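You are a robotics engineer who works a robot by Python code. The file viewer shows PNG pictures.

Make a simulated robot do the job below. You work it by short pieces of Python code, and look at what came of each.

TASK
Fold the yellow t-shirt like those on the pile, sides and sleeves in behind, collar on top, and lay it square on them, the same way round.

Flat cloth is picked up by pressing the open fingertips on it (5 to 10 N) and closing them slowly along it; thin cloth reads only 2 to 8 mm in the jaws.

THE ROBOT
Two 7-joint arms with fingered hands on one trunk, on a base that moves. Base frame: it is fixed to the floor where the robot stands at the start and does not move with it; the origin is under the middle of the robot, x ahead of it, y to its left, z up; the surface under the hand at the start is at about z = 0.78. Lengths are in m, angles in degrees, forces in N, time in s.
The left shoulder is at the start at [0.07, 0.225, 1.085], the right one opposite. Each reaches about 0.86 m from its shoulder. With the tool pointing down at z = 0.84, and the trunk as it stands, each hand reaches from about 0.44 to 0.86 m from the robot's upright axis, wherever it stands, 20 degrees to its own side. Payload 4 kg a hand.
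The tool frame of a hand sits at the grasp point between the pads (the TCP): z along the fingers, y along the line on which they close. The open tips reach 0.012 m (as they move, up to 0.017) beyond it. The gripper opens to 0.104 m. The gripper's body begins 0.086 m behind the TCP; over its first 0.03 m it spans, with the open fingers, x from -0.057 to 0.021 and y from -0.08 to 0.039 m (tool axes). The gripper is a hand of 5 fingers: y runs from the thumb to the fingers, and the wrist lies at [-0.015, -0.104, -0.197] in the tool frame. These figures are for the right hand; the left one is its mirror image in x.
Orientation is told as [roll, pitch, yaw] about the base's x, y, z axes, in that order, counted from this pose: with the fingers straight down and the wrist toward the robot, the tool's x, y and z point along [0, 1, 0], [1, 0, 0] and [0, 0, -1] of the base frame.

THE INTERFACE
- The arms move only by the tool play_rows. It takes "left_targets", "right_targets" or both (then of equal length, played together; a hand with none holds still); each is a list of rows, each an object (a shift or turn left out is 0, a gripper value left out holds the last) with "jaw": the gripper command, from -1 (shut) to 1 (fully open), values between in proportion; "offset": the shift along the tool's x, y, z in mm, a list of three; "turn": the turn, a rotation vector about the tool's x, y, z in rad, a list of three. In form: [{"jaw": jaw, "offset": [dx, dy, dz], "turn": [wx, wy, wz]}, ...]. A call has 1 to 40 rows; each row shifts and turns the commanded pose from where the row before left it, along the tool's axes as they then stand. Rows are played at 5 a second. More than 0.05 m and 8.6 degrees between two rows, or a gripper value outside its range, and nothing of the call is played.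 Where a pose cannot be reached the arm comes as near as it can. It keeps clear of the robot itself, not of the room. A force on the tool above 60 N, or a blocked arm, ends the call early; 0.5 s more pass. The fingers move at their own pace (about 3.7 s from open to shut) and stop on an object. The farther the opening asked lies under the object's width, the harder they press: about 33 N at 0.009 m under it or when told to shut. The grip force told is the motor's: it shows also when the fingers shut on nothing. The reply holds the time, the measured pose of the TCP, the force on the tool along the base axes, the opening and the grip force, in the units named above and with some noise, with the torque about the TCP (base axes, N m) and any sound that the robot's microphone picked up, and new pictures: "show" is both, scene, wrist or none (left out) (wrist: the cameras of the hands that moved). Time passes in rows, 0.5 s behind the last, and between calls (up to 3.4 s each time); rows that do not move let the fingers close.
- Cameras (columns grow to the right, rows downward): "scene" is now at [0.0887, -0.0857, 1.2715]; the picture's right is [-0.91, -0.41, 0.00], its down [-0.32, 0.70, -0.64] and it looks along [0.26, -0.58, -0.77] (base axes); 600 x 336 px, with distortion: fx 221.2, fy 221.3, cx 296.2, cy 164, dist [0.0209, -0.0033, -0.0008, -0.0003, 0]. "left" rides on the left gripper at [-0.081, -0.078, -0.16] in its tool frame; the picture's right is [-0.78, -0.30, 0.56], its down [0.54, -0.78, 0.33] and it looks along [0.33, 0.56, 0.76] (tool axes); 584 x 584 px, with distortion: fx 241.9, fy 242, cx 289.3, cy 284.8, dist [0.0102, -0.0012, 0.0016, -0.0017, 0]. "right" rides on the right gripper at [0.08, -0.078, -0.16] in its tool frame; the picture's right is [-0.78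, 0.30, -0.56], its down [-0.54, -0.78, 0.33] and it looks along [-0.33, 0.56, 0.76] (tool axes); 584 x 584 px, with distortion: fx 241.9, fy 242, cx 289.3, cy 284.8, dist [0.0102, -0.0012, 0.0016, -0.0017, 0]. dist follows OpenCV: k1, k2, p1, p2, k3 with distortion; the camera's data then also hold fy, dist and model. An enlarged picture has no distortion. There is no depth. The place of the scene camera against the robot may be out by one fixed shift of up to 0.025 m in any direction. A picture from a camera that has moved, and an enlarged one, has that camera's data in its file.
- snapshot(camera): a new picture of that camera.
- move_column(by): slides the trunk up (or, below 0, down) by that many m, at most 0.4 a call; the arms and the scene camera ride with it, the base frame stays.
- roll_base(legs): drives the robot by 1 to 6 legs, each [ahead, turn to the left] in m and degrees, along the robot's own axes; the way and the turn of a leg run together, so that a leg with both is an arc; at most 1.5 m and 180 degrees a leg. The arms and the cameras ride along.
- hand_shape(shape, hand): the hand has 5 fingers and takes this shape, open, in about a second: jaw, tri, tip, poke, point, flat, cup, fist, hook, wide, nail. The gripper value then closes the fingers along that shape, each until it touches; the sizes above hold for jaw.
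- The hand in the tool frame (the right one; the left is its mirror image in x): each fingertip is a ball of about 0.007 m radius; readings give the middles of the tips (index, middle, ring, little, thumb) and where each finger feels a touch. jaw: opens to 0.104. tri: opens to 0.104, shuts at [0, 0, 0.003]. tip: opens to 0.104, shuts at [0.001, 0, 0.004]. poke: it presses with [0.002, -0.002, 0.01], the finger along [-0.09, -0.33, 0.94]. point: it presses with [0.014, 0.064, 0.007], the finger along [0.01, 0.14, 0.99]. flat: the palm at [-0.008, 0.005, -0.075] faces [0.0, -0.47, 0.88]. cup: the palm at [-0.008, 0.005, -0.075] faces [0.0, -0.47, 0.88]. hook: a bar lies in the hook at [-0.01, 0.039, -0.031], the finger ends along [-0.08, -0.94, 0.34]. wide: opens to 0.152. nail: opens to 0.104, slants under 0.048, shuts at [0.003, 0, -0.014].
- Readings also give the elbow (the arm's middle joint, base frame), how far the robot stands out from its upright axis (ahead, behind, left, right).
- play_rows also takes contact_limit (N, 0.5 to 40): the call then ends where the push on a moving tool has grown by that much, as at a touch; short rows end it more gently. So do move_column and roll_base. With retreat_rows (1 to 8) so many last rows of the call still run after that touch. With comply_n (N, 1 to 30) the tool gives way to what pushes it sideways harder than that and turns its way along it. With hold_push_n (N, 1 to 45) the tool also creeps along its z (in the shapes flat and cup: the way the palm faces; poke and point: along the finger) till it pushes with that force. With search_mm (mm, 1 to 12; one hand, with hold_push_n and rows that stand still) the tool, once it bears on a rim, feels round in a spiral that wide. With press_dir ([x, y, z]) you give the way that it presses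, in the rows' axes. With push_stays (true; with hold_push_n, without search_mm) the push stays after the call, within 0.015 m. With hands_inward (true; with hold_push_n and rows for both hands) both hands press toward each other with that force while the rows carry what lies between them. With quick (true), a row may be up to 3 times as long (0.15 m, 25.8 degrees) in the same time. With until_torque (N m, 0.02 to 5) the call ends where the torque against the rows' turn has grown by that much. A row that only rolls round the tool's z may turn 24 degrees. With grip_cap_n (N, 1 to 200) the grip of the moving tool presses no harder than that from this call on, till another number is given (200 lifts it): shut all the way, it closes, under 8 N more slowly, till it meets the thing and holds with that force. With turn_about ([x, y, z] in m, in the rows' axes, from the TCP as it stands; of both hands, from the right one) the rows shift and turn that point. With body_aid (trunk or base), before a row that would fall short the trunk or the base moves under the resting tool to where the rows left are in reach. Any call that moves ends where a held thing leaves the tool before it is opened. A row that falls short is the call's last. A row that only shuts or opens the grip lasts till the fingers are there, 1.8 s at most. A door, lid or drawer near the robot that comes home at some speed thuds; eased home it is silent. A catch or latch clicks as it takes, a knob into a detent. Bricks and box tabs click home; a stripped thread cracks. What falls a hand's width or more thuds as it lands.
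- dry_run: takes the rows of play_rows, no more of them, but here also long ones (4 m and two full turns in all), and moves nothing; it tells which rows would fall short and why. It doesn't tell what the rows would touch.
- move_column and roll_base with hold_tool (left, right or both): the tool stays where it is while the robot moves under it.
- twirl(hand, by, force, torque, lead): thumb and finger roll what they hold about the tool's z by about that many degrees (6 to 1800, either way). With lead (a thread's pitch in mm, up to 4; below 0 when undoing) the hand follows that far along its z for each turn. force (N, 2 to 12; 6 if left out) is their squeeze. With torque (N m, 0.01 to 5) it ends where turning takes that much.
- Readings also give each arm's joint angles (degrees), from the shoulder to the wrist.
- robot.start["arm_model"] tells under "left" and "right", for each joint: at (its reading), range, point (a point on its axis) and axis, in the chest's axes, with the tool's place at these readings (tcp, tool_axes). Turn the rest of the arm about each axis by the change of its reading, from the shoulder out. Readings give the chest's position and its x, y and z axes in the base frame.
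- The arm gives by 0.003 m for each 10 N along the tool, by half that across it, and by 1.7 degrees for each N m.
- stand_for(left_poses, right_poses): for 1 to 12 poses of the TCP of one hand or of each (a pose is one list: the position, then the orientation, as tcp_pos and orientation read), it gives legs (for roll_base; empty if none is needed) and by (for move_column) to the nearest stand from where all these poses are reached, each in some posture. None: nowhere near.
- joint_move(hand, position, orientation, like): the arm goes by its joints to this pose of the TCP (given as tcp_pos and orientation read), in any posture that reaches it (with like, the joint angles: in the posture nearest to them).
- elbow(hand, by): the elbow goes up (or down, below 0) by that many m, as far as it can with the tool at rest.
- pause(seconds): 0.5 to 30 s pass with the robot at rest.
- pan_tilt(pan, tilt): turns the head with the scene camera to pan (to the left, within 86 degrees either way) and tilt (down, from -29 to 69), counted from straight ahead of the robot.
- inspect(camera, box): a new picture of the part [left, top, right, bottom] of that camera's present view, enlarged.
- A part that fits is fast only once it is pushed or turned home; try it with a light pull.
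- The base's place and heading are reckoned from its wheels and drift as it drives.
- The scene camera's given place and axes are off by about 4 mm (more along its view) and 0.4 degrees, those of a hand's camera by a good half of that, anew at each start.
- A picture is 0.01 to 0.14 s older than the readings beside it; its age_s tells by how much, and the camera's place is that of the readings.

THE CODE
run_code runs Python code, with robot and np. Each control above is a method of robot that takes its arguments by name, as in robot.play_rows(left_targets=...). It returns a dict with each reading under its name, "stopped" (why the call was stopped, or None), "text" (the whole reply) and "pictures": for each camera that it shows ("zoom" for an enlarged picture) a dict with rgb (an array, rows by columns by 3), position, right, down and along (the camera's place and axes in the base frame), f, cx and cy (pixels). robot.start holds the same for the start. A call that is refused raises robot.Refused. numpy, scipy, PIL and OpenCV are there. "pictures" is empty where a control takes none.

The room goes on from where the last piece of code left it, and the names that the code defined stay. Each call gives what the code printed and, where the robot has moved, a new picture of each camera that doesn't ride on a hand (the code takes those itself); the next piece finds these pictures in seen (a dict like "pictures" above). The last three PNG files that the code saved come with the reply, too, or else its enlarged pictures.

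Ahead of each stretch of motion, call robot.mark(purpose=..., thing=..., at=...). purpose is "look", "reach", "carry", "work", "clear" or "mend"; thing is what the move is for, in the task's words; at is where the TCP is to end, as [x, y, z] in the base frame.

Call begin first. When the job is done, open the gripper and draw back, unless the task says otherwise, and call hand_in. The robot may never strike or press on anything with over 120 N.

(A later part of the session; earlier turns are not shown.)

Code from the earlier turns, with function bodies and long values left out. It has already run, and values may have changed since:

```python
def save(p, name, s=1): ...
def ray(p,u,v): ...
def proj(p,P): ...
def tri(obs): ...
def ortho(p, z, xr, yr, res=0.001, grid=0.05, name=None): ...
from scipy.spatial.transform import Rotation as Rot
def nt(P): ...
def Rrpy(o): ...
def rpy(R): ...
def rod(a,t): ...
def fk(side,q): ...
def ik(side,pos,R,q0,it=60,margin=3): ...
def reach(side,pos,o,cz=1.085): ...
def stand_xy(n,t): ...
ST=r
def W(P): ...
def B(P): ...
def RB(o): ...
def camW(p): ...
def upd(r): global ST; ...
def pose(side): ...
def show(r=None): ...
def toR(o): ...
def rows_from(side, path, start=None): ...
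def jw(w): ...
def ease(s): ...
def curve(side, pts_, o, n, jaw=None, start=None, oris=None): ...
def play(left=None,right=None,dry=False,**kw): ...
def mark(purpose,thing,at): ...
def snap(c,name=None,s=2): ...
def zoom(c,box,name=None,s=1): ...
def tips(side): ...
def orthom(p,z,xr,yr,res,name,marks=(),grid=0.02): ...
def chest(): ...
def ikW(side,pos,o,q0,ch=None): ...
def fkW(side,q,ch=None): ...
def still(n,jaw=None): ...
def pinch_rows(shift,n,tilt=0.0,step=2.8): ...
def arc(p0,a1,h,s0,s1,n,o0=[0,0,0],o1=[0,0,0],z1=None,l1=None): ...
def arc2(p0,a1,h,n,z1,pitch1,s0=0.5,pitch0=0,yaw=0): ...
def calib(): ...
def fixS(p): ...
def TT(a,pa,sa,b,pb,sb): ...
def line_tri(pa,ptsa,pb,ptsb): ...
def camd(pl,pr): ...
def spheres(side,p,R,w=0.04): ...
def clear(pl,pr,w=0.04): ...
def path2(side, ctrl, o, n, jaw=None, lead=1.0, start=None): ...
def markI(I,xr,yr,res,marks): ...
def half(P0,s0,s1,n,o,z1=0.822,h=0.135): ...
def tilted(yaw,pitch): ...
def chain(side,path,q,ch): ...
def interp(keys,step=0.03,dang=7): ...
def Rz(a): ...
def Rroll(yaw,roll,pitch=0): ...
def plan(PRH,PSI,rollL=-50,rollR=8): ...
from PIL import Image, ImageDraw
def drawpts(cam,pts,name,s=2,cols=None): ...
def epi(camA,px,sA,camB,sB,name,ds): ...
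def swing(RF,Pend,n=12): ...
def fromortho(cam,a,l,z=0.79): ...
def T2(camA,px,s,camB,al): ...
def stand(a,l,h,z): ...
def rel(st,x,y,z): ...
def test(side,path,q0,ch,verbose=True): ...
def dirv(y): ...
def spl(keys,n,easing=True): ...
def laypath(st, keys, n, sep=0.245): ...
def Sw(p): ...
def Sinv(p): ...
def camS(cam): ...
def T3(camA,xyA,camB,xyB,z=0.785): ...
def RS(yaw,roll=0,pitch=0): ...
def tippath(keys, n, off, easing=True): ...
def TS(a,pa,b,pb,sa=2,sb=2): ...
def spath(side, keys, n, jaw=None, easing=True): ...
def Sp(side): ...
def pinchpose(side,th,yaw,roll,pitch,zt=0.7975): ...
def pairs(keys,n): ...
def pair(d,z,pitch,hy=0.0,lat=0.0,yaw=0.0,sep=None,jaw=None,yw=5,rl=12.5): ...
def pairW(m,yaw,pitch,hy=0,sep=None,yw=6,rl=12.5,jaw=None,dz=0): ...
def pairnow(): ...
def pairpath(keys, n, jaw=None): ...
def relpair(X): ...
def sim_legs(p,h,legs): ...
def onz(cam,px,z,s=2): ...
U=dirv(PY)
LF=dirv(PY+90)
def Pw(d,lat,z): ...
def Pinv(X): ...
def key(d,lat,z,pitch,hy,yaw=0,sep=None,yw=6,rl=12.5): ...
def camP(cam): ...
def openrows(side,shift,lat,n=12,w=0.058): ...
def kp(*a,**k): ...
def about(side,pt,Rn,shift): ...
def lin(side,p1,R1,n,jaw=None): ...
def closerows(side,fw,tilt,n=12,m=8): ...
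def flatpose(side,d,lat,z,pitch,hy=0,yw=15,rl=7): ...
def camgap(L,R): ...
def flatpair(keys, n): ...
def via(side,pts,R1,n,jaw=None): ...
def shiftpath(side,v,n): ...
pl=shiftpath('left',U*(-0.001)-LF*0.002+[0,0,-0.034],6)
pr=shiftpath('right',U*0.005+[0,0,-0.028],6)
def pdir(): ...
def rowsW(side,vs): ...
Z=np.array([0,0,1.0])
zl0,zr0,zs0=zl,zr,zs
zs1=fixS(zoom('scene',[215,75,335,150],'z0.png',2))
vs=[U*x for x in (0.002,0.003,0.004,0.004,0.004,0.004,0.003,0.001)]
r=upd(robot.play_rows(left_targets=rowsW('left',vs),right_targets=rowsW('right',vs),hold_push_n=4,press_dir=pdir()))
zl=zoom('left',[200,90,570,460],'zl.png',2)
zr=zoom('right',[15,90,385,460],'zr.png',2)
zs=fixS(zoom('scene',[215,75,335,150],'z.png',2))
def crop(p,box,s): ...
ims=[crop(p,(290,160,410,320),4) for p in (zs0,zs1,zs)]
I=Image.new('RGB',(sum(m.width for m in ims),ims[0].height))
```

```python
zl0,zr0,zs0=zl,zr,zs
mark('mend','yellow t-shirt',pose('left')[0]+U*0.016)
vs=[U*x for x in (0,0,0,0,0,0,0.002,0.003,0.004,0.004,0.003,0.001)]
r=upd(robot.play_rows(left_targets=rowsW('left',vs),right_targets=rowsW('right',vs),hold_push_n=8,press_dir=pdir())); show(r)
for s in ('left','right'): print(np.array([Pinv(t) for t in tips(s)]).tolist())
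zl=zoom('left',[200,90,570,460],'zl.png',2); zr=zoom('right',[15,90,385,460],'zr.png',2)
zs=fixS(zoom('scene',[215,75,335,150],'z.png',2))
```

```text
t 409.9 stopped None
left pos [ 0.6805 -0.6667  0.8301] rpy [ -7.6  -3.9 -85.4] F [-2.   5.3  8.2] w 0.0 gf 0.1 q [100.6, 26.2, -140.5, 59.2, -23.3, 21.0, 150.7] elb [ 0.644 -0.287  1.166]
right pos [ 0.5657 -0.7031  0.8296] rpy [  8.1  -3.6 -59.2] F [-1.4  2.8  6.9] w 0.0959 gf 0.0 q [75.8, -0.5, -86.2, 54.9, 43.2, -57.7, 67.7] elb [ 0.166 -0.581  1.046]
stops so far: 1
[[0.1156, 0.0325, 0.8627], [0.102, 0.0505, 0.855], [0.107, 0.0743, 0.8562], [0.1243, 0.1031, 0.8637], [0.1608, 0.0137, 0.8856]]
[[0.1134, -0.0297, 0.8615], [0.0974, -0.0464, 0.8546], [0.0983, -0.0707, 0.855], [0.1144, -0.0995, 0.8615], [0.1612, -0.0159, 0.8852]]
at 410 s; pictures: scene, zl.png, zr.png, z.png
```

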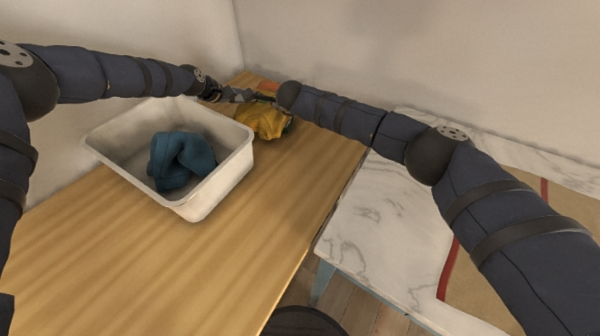

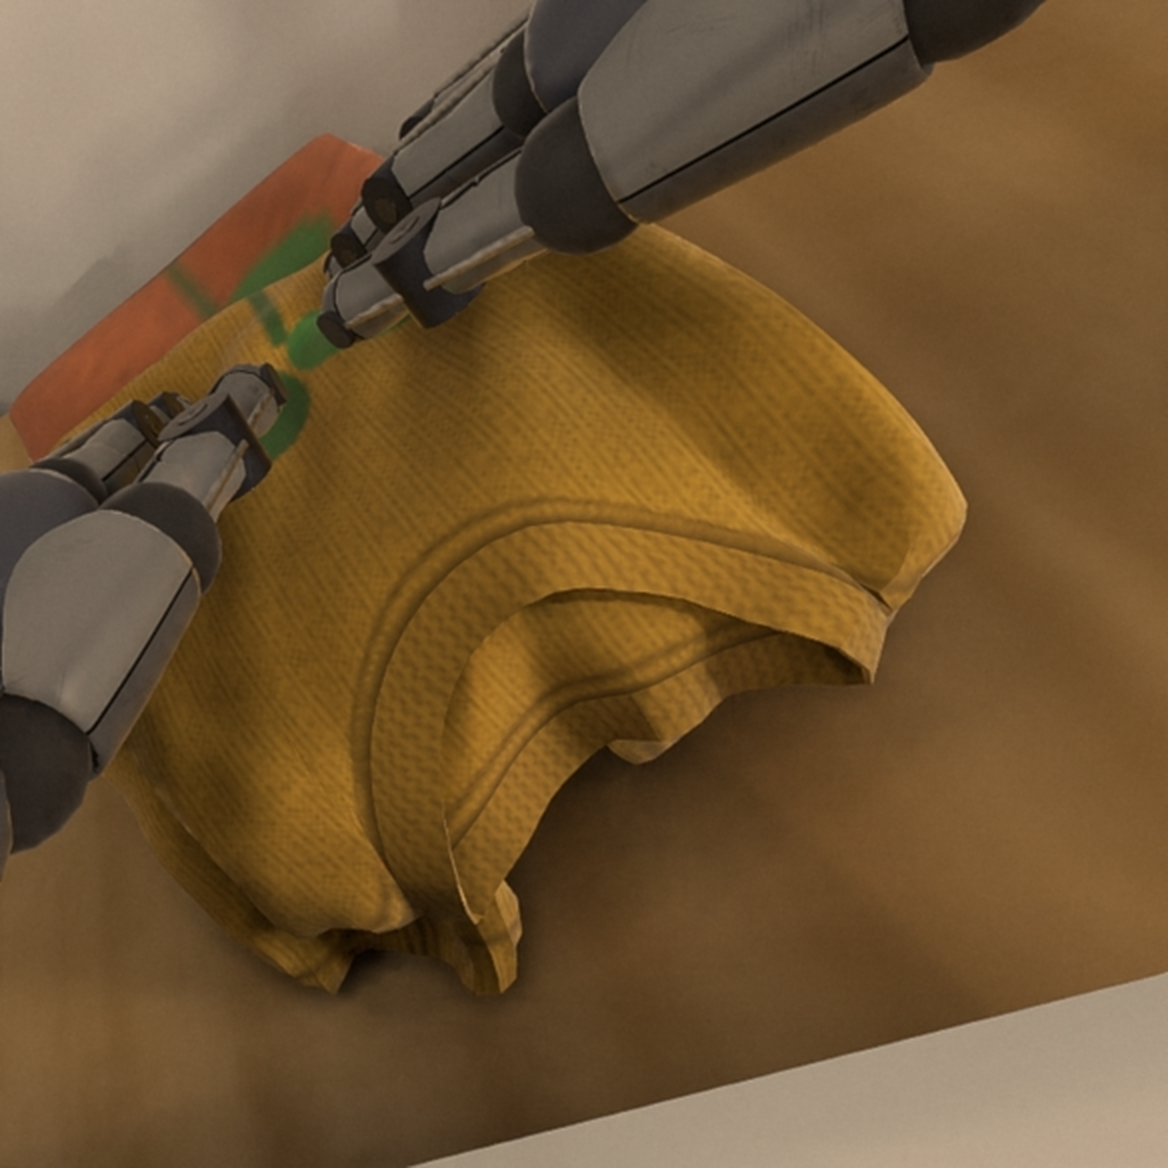

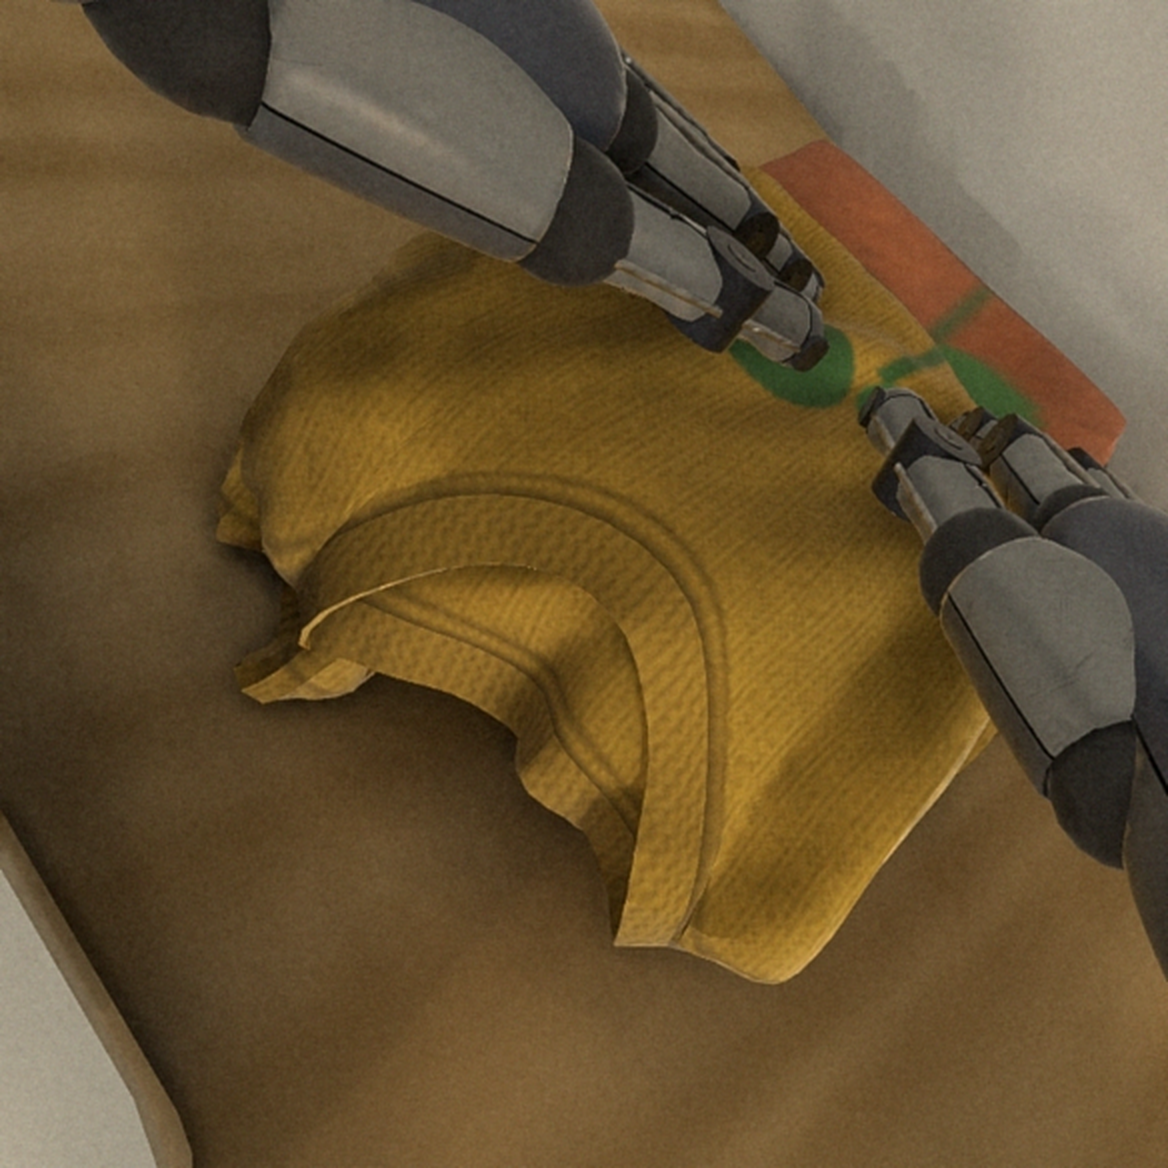

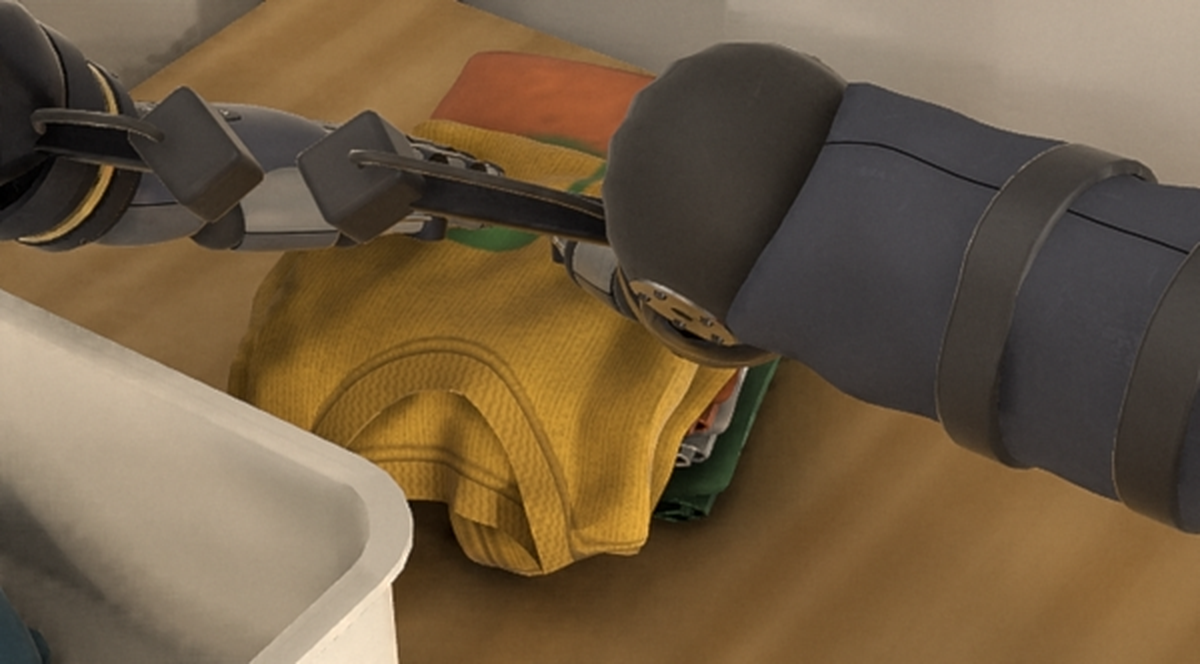

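```python
for nm,pa,pb in [('hem corner L',(333,992),(218,541)),('hem tab L',(500,993),(250,697)),('stem end',(280,342),(885,375)),('stem fold',(252,297),(940,352)),('neckR',(873,683),(616,944)),('neckL',(476,922),(303,645)),('shR',(965,515),(778,983)),('o stem',(172,268),(985,293)),('o farR',(330,135),(1125,418)),('o farL',(10,412),(825,141))]:
    X,e=TT(zl,pa,2,zr,pb,2); print(nm,Pinv(X),e,'in old right',np.round(proj(zr0,X[None])*2),'old left',np.round(proj(zl0,X[None])*2))
```

```text
hem corner L [0.2429 0.0947 0.7723] 0.0012 in old right [[280. 510.]] old left [[315. 936.]]
hem tab L [0.2668 0.0528 0.7778] 0.0004 in old right [[314. 655.]] old left [[468. 928.]]
stem end [ 0.1311 -0.0047  0.8722] 0.0017 in old right [[902. 350.]] old left [[264. 321.]]
stem fold [ 0.0981 -0.0086  0.8676] 0.0017 in old right [[953. 329.]] old left [[238. 278.]]
neckR [ 0.2661 -0.0484  0.8235] 0.0004 in old right [[654. 878.]] old left [[800. 625.]]
neckL [0.2581 0.0434 0.8094] 0.0004 in old right [[367. 605.]] old left [[443. 857.]]
shR [ 0.2555 -0.0766  0.8386] 0.0001 in old right [[802. 911.]] old left [[882. 470.]]
o stem [0.0147 0.0015 0.8482] 0.0024 in old right [[997. 271.]] old left [[162. 252.]]
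o farR [ 0.0312 -0.0689  0.8569] 0.0008 in old right [[1129.  395.]] old left [[311. 120.]]
o farL [0.0034 0.0892 0.8421] 0.002 in old right [[841. 124.]] old left [[  5. 392.]]
at 410 s; pictures: none, as the robot has not moved
```

```python
def dragpath(side,fw,lat,dpitch,dyaw,n):
    p0,R0=pose(side); t0=(tips(side)[1]+tips(side)[2])/2; loc=R0.T@(t0-p0); out=[]
    ax=np.cross(Z,R0[:,1]); ax/=np.linalg.norm(ax)
    for i in range(1,n+1):
        u=i/n; s=u-np.sin(2*np.pi*u)/(2*np.pi)*0.7
        R=Rz(dyaw*s)@Rot.from_rotvec(ax*np.radians(dpitch*s)).as_matrix()@R0
        out.append((t0+(U*fw+LF*lat)*s-R@loc,R,None))
    return out
def pdirv():
    v=(pose('left')[1].T@[0,0,-1]+pose('right')[1].T@[0,0,-1]); v[0]=0; return [float(x) for x in v/np.linalg.norm(v)]
pl=dragpath('left',0.041,0.006,-3.5,2.5,12); pr=dragpath('right',0.039,0.003,-3.5,1.5,12)
print(camgap(pl,pr),rpy(pl[-1][1]),rpy(pr[-1][1]))
r=play(pl,pr,dry=True); assert 'every row is in reach' in r['text'] and camgap(pl,pr).min()>0.05
zl0,zr0,zs0=zl,zr,zs
mark('mend','yellow t-shirt',pl[-1][0])
r=play(pl,pr,hold_push_n=8,press_dir=pdirv())
for s in ('left','right'): print(np.array([Pinv(t) for t in tips(s)]).tolist())
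zl=zoom('left',[190,90,584,484],'zl.png',2); zr=zoom('right',[0,90,394,484],'zr.png',2)
zs=fixS(zoom('scene',[215,70,335,145],'z.png',2))
```

```text
[0.049 0.049 0.049 0.05  0.05  0.051 0.051 0.051 0.052 0.052 0.052 0.052] [ -7.6  -7.4 -82.9] [  8.1  -7.1 -57.7]
every row is in reach
left fingertips at the last pose, as now bent (base frame): [[0.185, -1.348, 0.85], [0.201, -1.363, 0.842], [0.226, -1.362, 0.843], [0.255, -1.347, 0.85], [0.171, -1.3, 0.872]]
right fingertips at the last pose, as now bent (base frame): [[0.118, -1.336, 0.85], [0.1, -1.349, 0.843], [0.076, -1.345, 0.842], [0.05, -1.325, 0.849], [0.138, -1.29, 0.872]]
Traceback (most recent call last):
  File "code181", line 13, in <module>
    r=play(pl,pr,dry=True); assert 'every row is in reach' in r['text'] and camgap(pl,pr).min()>0.05
                                   ^^^^^^^^^^^^^^^^^^^^^^^^^^^^^^^^^^^^^^^^^^^^^^^^^^^^^^^^^^^^^^^^^
AssertionError
at 410 s; pictures: scene
```

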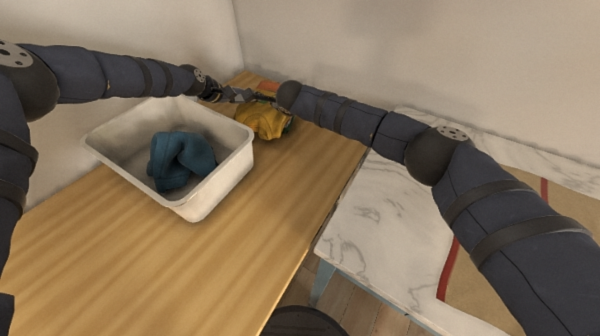

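```python
pl=dragpath('left',0.041,0.007,-3.5,2.0,12); pr=dragpath('right',0.039,0.003,-3.5,2.5,12)
print(camgap(pl,pr))
r=play(pl,pr,dry=True); assert 'every row is in reach' in r['text']
zl0,zr0,zs0=zl,zr,zs
mark('mend','yellow t-shirt',pl[-1][0])
r=play(pl,pr,hold_push_n=8,press_dir=pdirv()); print(camgap([pose('left')],[pose('right')]))
for s in ('left','right'): print(np.array([Pinv(t) for t in tips(s)]).tolist())
zl=zoom('left',[190,90,584,484],'zl.png',2); zr=zoom('right',[0,90,394,484],'zr.png',2)
zs=fixS(zoom('scene',[215,70,335,145],'z.png',2))
```

```text
[0.049 0.05  0.05  0.051 0.052 0.054 0.055 0.056 0.057 0.058 0.058 0.059]
every row is in reach
left fingertips at the last pose, as now bent (base frame): [[0.186, -1.348, 0.85], [0.202, -1.363, 0.842], [0.227, -1.362, 0.843], [0.256, -1.347, 0.85], [0.173, -1.299, 0.872]]
right fingertips at the last pose, as now bent (base frame): [[0.118, -1.335, 0.849], [0.1, -1.349, 0.842], [0.076, -1.345, 0.842], [0.05, -1.325, 0.849], [0.137, -1.289, 0.872]]
t 412.9 stopped None
left pos [ 0.6938 -0.7072  0.8235] rpy [ -7.3  -7.3 -83.7] F [-2.6  5.6  8.6] w 0.0 gf 0.1 q [93.1, 21.5, -134.6, 44.9, -21.2, 23.7, 146.6] elb [ 0.627 -0.312  1.128]
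right pos [ 0.5752 -0.7413  0.8198] rpy [  8.3  -6.9 -56.7] F [-2.   4.8  6. ] w 0.0 gf 0.0 q [74.7, -3.2, -85.2, 43.5, 44.1, -48.2, 59.3] elb [ 0.177 -0.571  1.041]
stops so far: 1
[0.058]
[[0.0745, 0.0381, 0.8616], [0.0616, 0.0566, 0.8551], [0.067, 0.0801, 0.8534], [0.0853, 0.1083, 0.8618], [0.1204, 0.018, 0.8819]]
[[0.077, -0.0269, 0.8579], [0.0604, -0.0432, 0.8502], [0.0612, -0.0667, 0.8497], [0.0754, -0.0969, 0.8557], [0.127, -0.0159, 0.8784]]
at 415 s; pictures: scene, zl.png, zr.png, z.png
```

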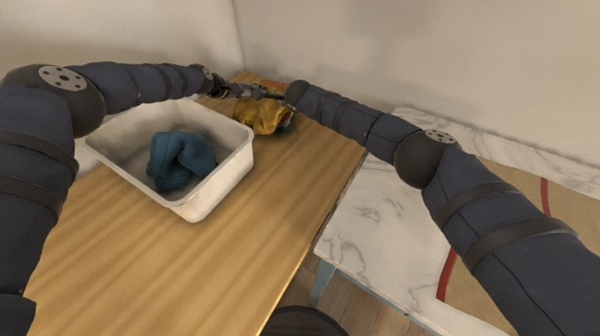

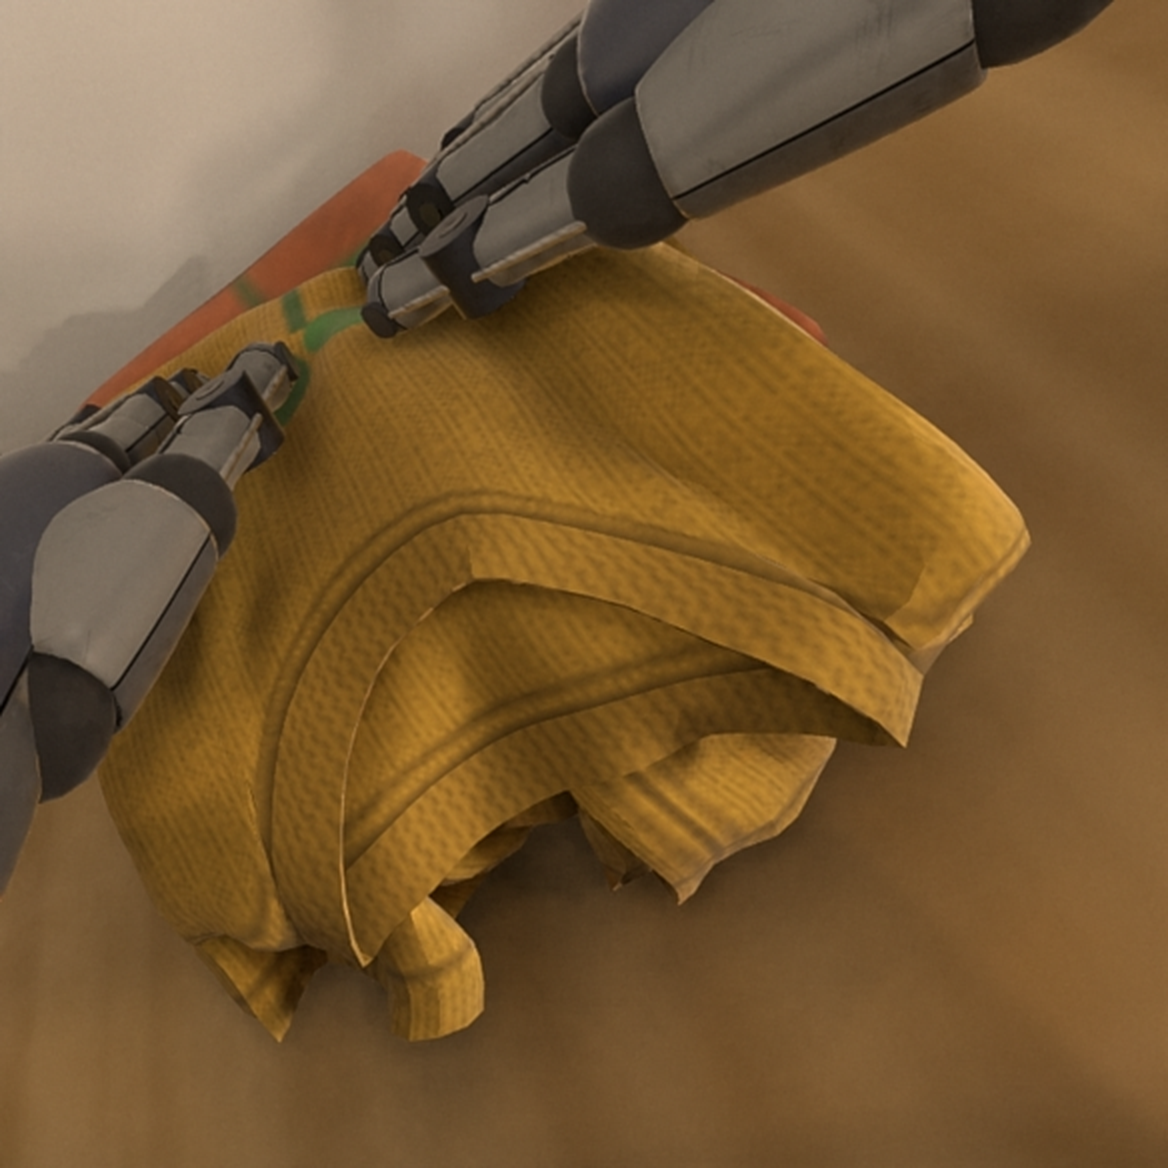

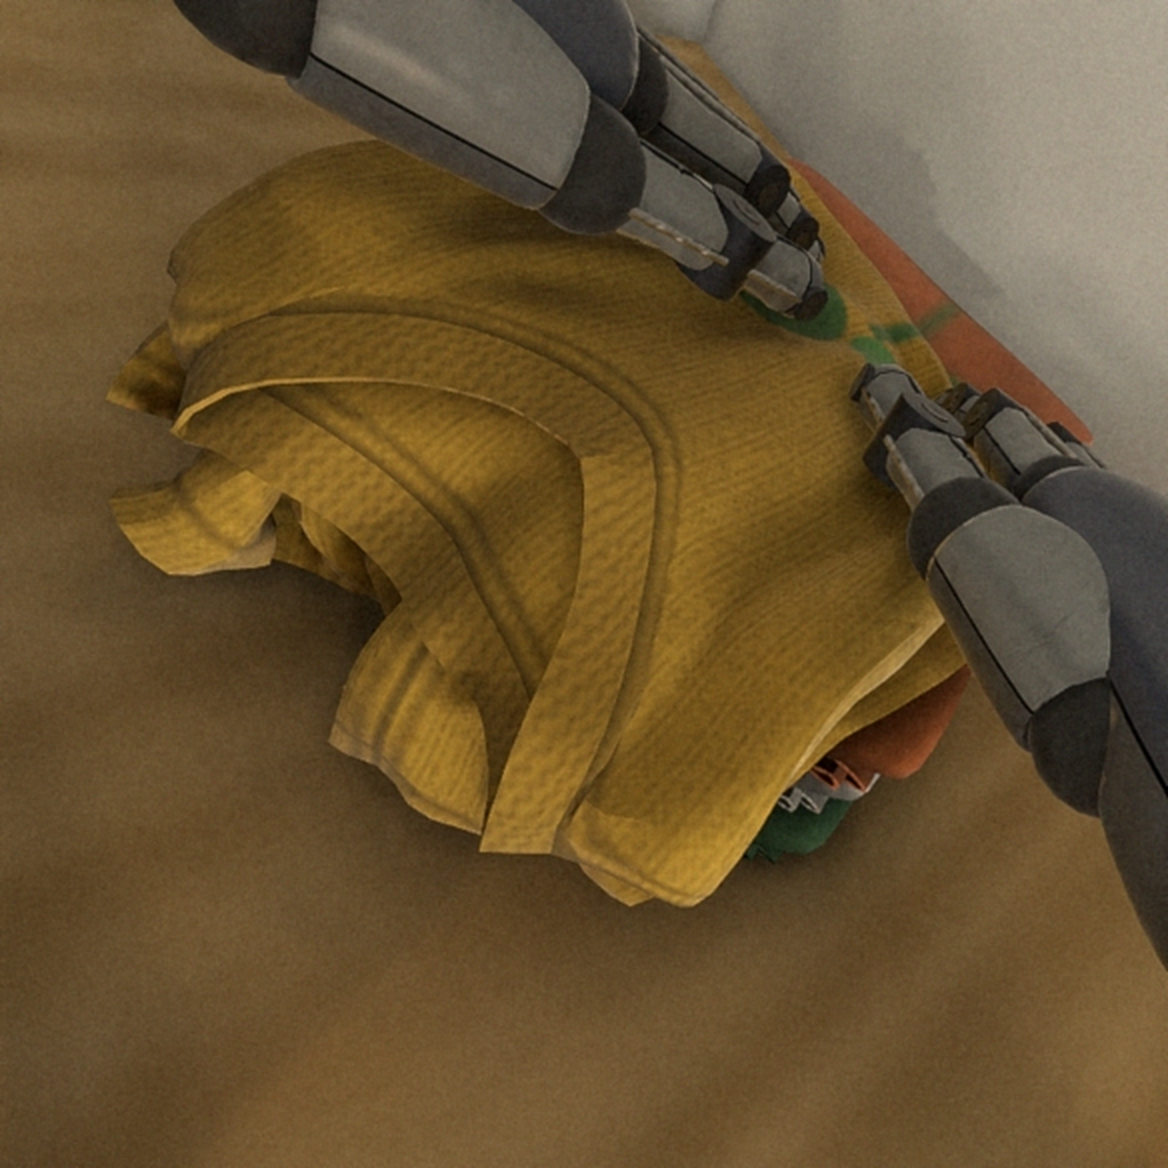

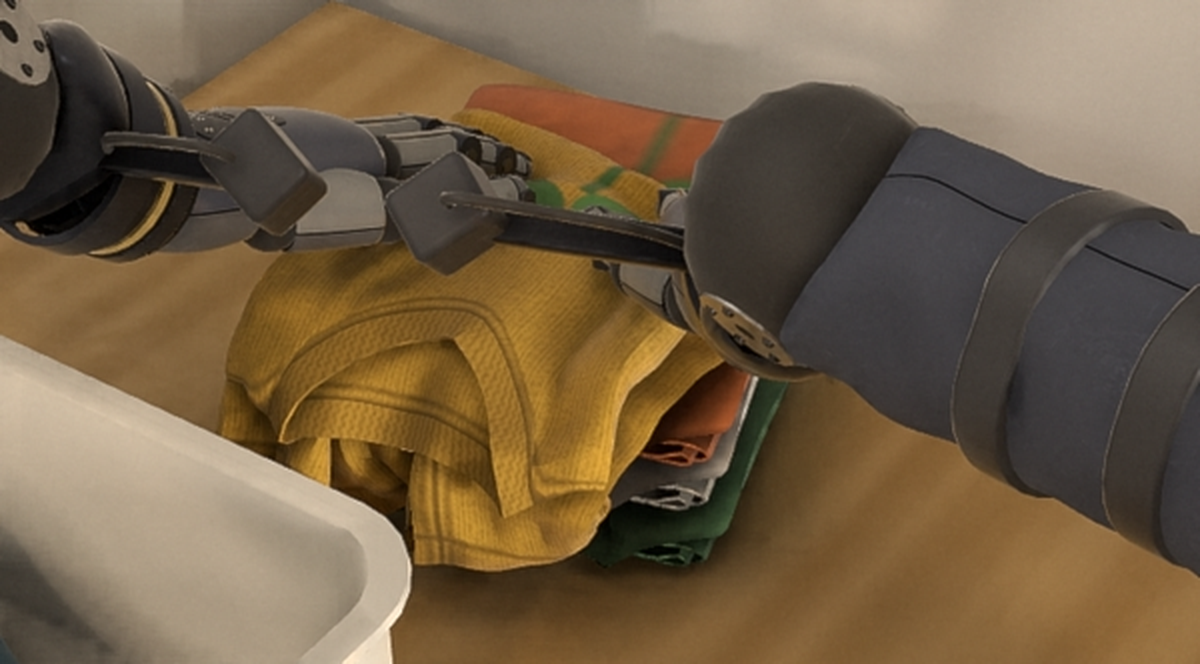

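```python
for nm,pa,pb in [('hem corner L',(280,1042),(107,399)),('hem tab L',(412,1040),(110,505)),('hem tab R',(680,904),(329,741)),('hem corner R',(972,620),(632,906)),('stem end',(298,327),(873,331)),('stem fold',(289,297),(915,331)),('neckR',(905,745),(481,851)),('neckL',(364,966),(172,430)),('shR',(1028,540),(695,906)),('front band',(468,584),(582,457)),('o stem',(240,284),(955,308))]:
    X,e=TT(zl,pa,2,zr,pb,2); print(nm,Pinv(X),e,'scene',np.round(proj(zs,X[None])*2))
cl=snap('left'); cr=snap('right')
ims=[ortho(camP(c_),z_,(-0.30,0.03),(-0.13,0.13),res=0.0005,grid=0.02) for c_,z_ in ((cl,0.86),(cr,0.86),(cr,0.84))]
I=Image.new('RGB',(sum(m.width for m in ims),ims[0].height))
for i,m in enumerate(ims): I.paste(m,(i*ims[0].width,0))
I.save('o.png')
```

```text
hem corner L [0.2222 0.1092 0.7987] 0.0003 scene [[182. 484.]]
hem tab L [0.2401 0.0714 0.8166] 0.0001 scene [[237. 499.]]
hem tab R [0.2423 0.0115 0.8078] 0.0003 scene [[385. 554.]]
hem corner R [ 0.2345 -0.0536  0.8382] 0.0005 scene [[547. 516.]]
stem end [0.0953 0.0006 0.8715] 0.0018 scene [[544. 190.]]
stem fold [ 0.0698 -0.004   0.8658] 0.0019 scene [[580. 169.]]
neckR [ 0.2457 -0.029   0.8451] 0.0006 scene [[468. 507.]]
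neckL [0.2286 0.068  0.8354] 0.0004 scene [[249. 443.]]
shR [ 0.2332 -0.0599  0.8551] 0.001 scene [[561. 481.]]
front band [0.1948 0.0083 0.8714] 0.0001 scene [[420. 340.]]
o stem [-0.0052  0.0025  0.8421] 0.0015 scene [[634. 119.]]
at 415 s; pictures: o.png
```

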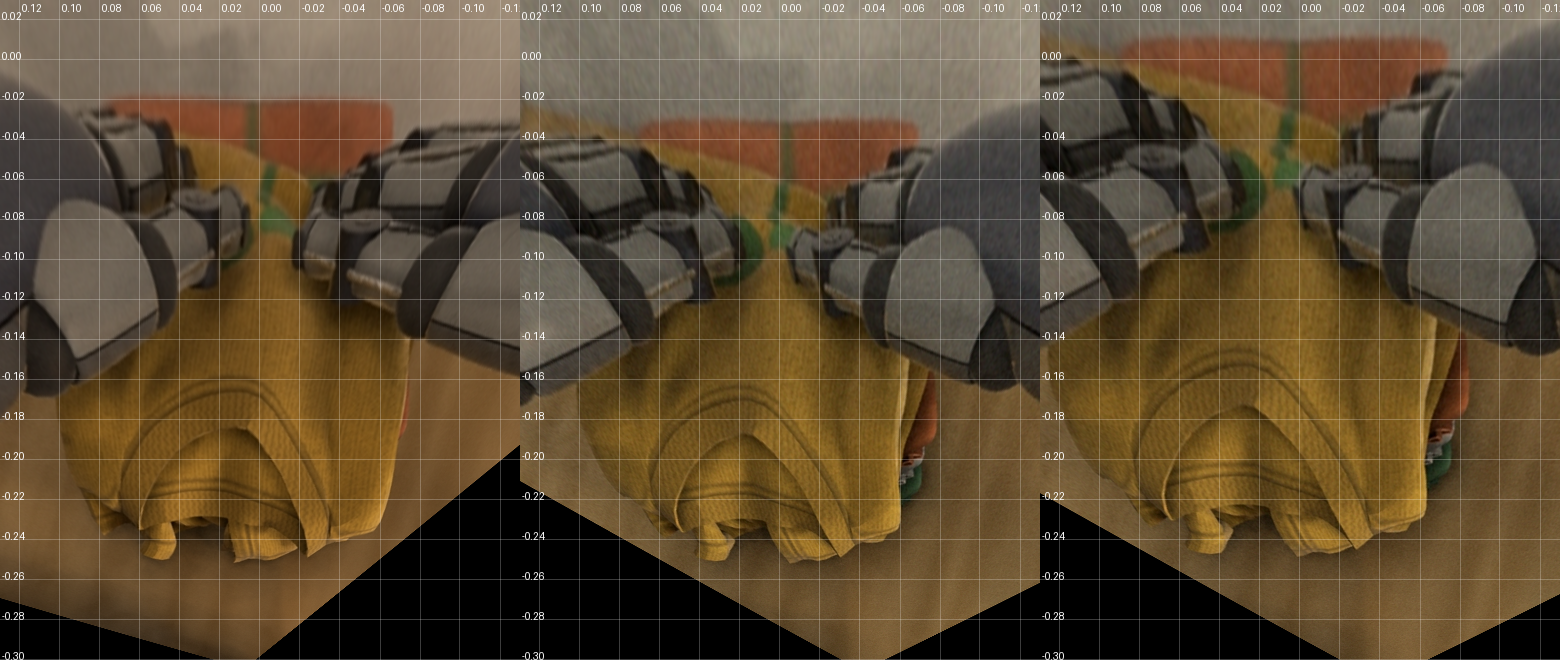

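```python
p,R=pose('right')
pr=via('right',[(p+Z*0.02-U*0.004,0),(p+Z*0.042-U*0.028-LF*0.004,0.5),(p+Z*0.045-U*0.05-LF*0.006,1)],R,8)
print(camgap([pose('left')]*8,pr))
mark('mend','yellow t-shirt',pr[-1][0])
r=play(None,pr)
for s in ('left','right'): print(np.array([Pinv(t) for t in tips(s)]).tolist())
zl=zoom('left',[220,90,520,390],'zl.png',2); zr=zoom('right',[60,100,400,440],'zr.png',2)
zs=fixS(zoom('scene',[215,70,335,145],'z.png',2))
```

```text
[0.058 0.059 0.062 0.069 0.077 0.083 0.089 0.092]
t 416.9 stopped None
left pos [ 0.6946 -0.709   0.8232] rpy [ -7.3  -7.4 -83.6] F [-3.3  2.9 10.2] w 0.0959 gf 0.1 q [93.3, 21.6, -134.6, 45.0, -21.2, 23.5, 146.6] elb [ 0.628 -0.311  1.129]
right pos [ 0.5563 -0.6965  0.8619] rpy [  8.4  -5.6 -56.7] F [ 0.1  0.4 -1.4] w 0.0 gf 0.0 q [77.7, 4.1, -85.0, 64.4, 42.5, -60.5, 68.5] elb [ 0.144 -0.597  1.056]
stops so far: 1
[[0.0731, 0.0383, 0.8612], [0.0598, 0.0589, 0.8555], [0.0643, 0.0819, 0.8546], [0.0835, 0.1087, 0.8616], [0.1185, 0.0183, 0.8817]]
[[0.1244, -0.0329, 0.8976], [0.1067, -0.0508, 0.8894], [0.1063, -0.0744, 0.8935], [0.1227, -0.1036, 0.8961], [0.1739, -0.0225, 0.9195]]
at 417 s; pictures: scene, zl.png, zr.png, z.png
```

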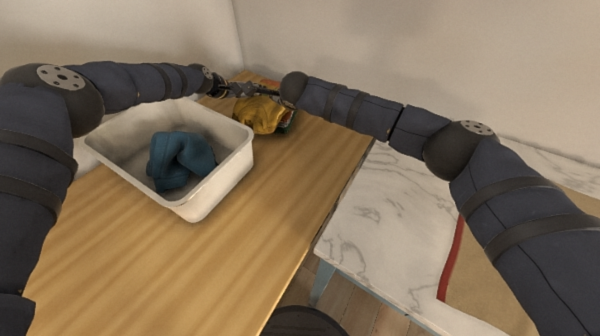

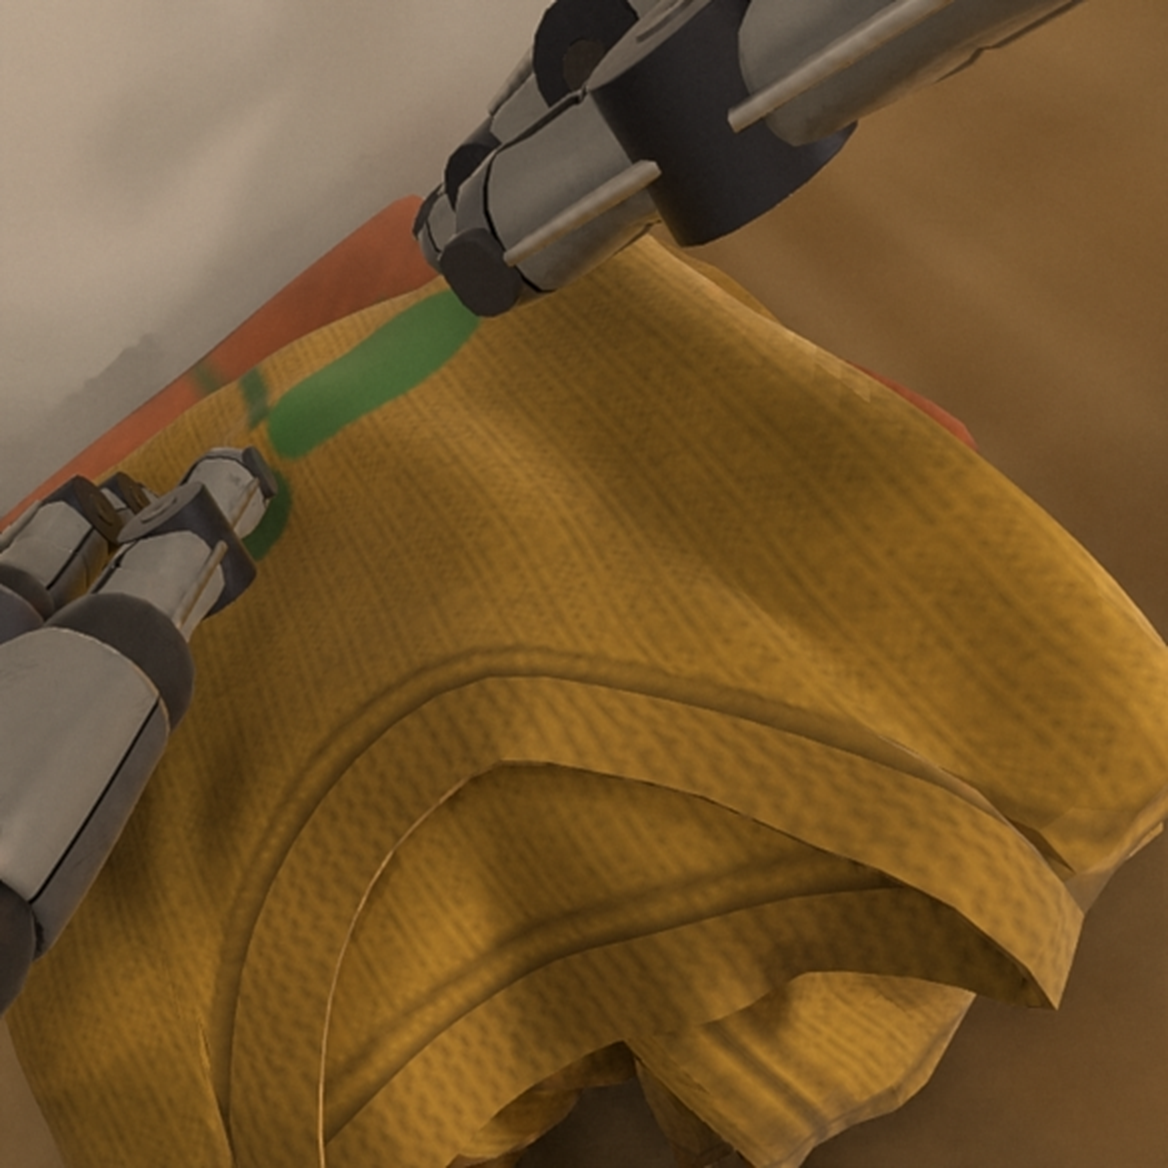

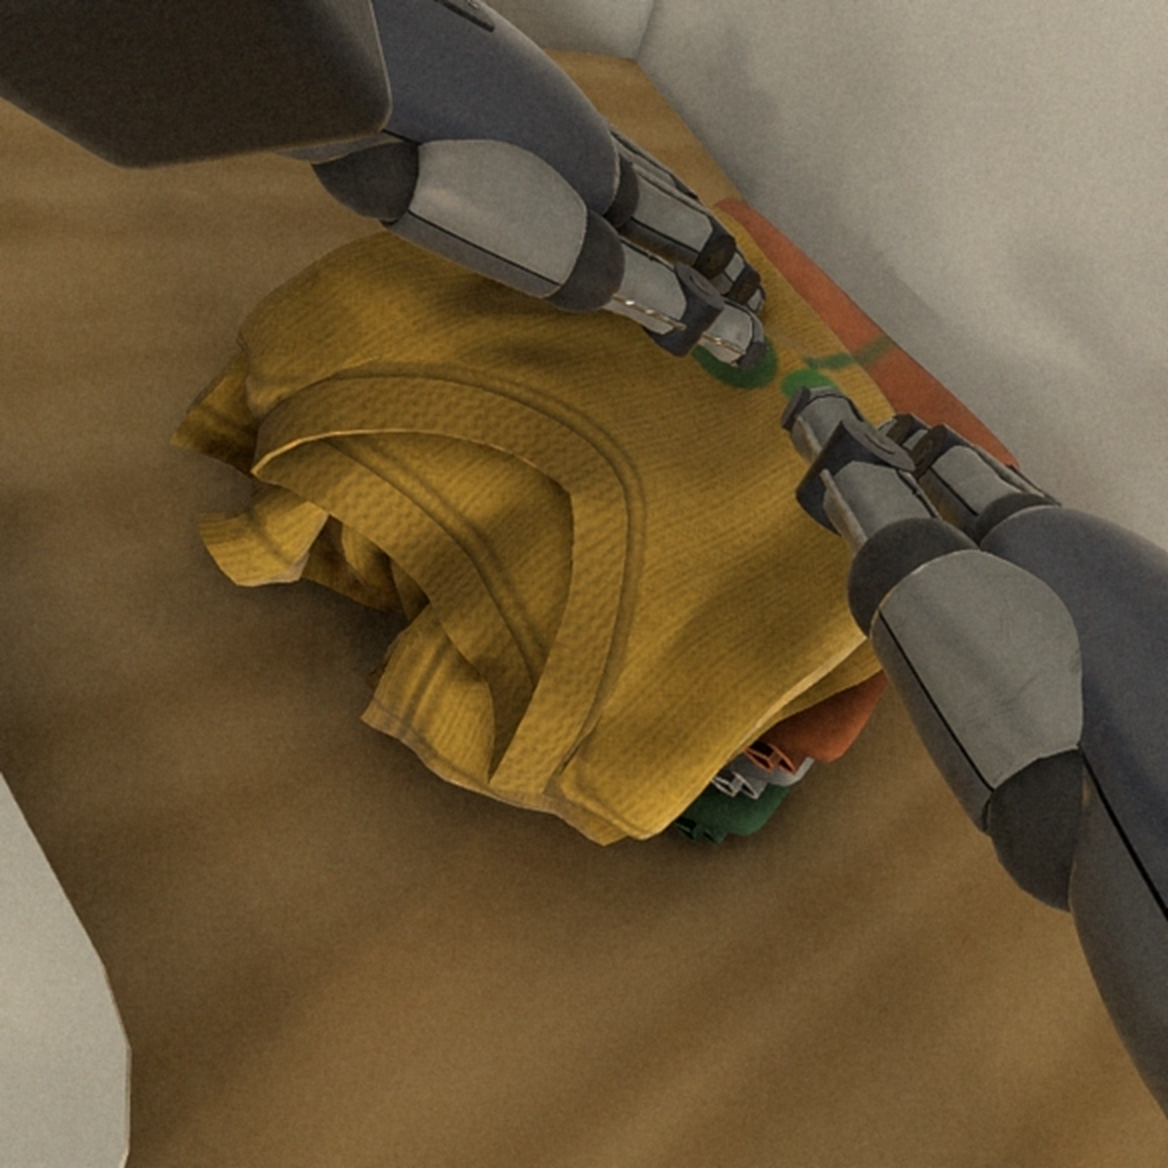

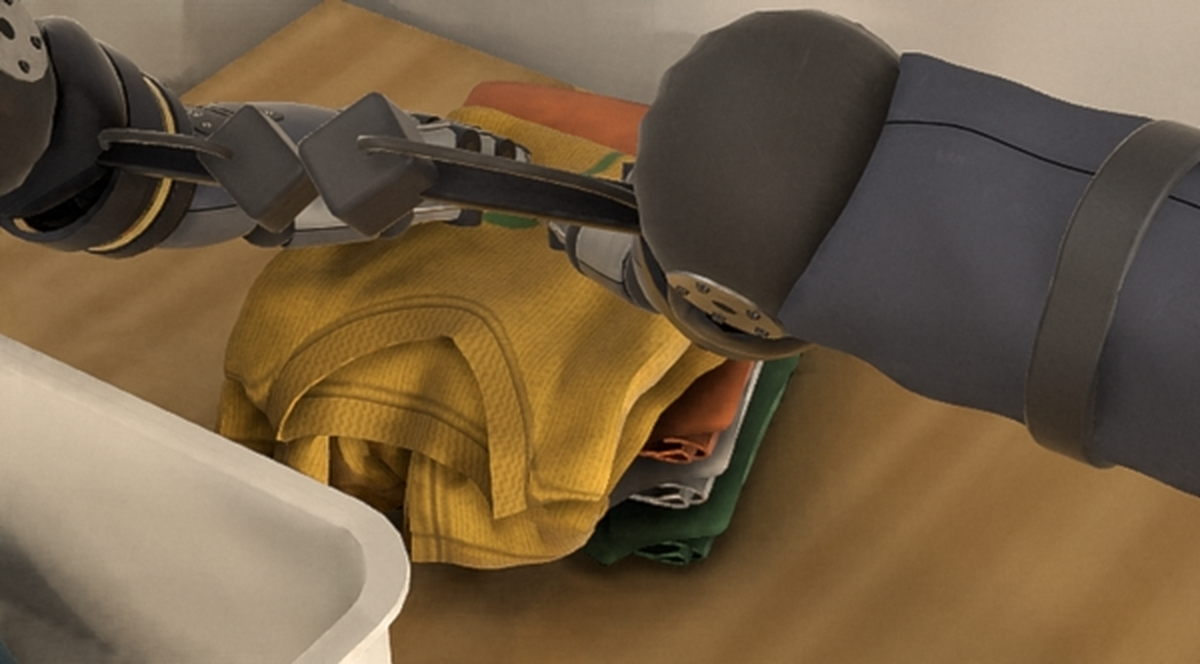

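```python
cl=snap('left'); cr=snap('right')
ims=[ortho(camP(c_),z_,(-0.28,0.03),(-0.12,0.14),res=0.0005,grid=0.02) for c_,z_ in ((zl,0.86),(cl,0.86),(cr,0.86))]
I=Image.new('RGB',(sum(m.width for m in ims),ims[0].height))
for i,m in enumerate(ims): I.paste(m,(i*ims[0].width,0))
I.save('o.png')
for nm,pa,pb in [('stem end',(257,420),(807,362)),('stem fold',(250,375),(850,358)),('leafR inner',(272,435),(783,383)),('neckR',(1057,1007),(490,785)),('front band',(497,767),(570,490))]:
    X,e=TT(zl,pa,2,zr,pb,2); print(nm,Pinv(X),e)
for z_ in (0.855,0.865): print([Pinv(onz(zl,p_,z_)).tolist() for p_ in [(100,480),(250,372),(350,315),(440,285),(645,237),(478,310)]])
_=zoom('left',[255,125,365,235],'z.png',2)
```

```text
stem end [0.098  0.0031 0.8778] 0.0017
stem fold [ 0.0745 -0.0026  0.8741] 0.0014
leafR inner [0.1128 0.0025 0.8796] 0.004
neckR [ 0.2464 -0.0255  0.8428] 0.0002
front band [0.1958 0.0091 0.8734] 0.0007
[[0.0288, 0.043, 0.855], [0.0346, -0.0062, 0.855], [0.0441, -0.0337, 0.855], [0.0595, -0.0522, 0.855], [0.0948, -0.0835, 0.855], [0.0778, -0.052, 0.855]]
[[0.048, 0.0408, 0.865], [0.0534, -0.0044, 0.865], [0.0621, -0.0298, 0.865], [0.0763, -0.0469, 0.865], [0.1088, -0.0756, 0.865], [0.0931, -0.0466, 0.865]]
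at 417 s; pictures: o.png, z.png
```

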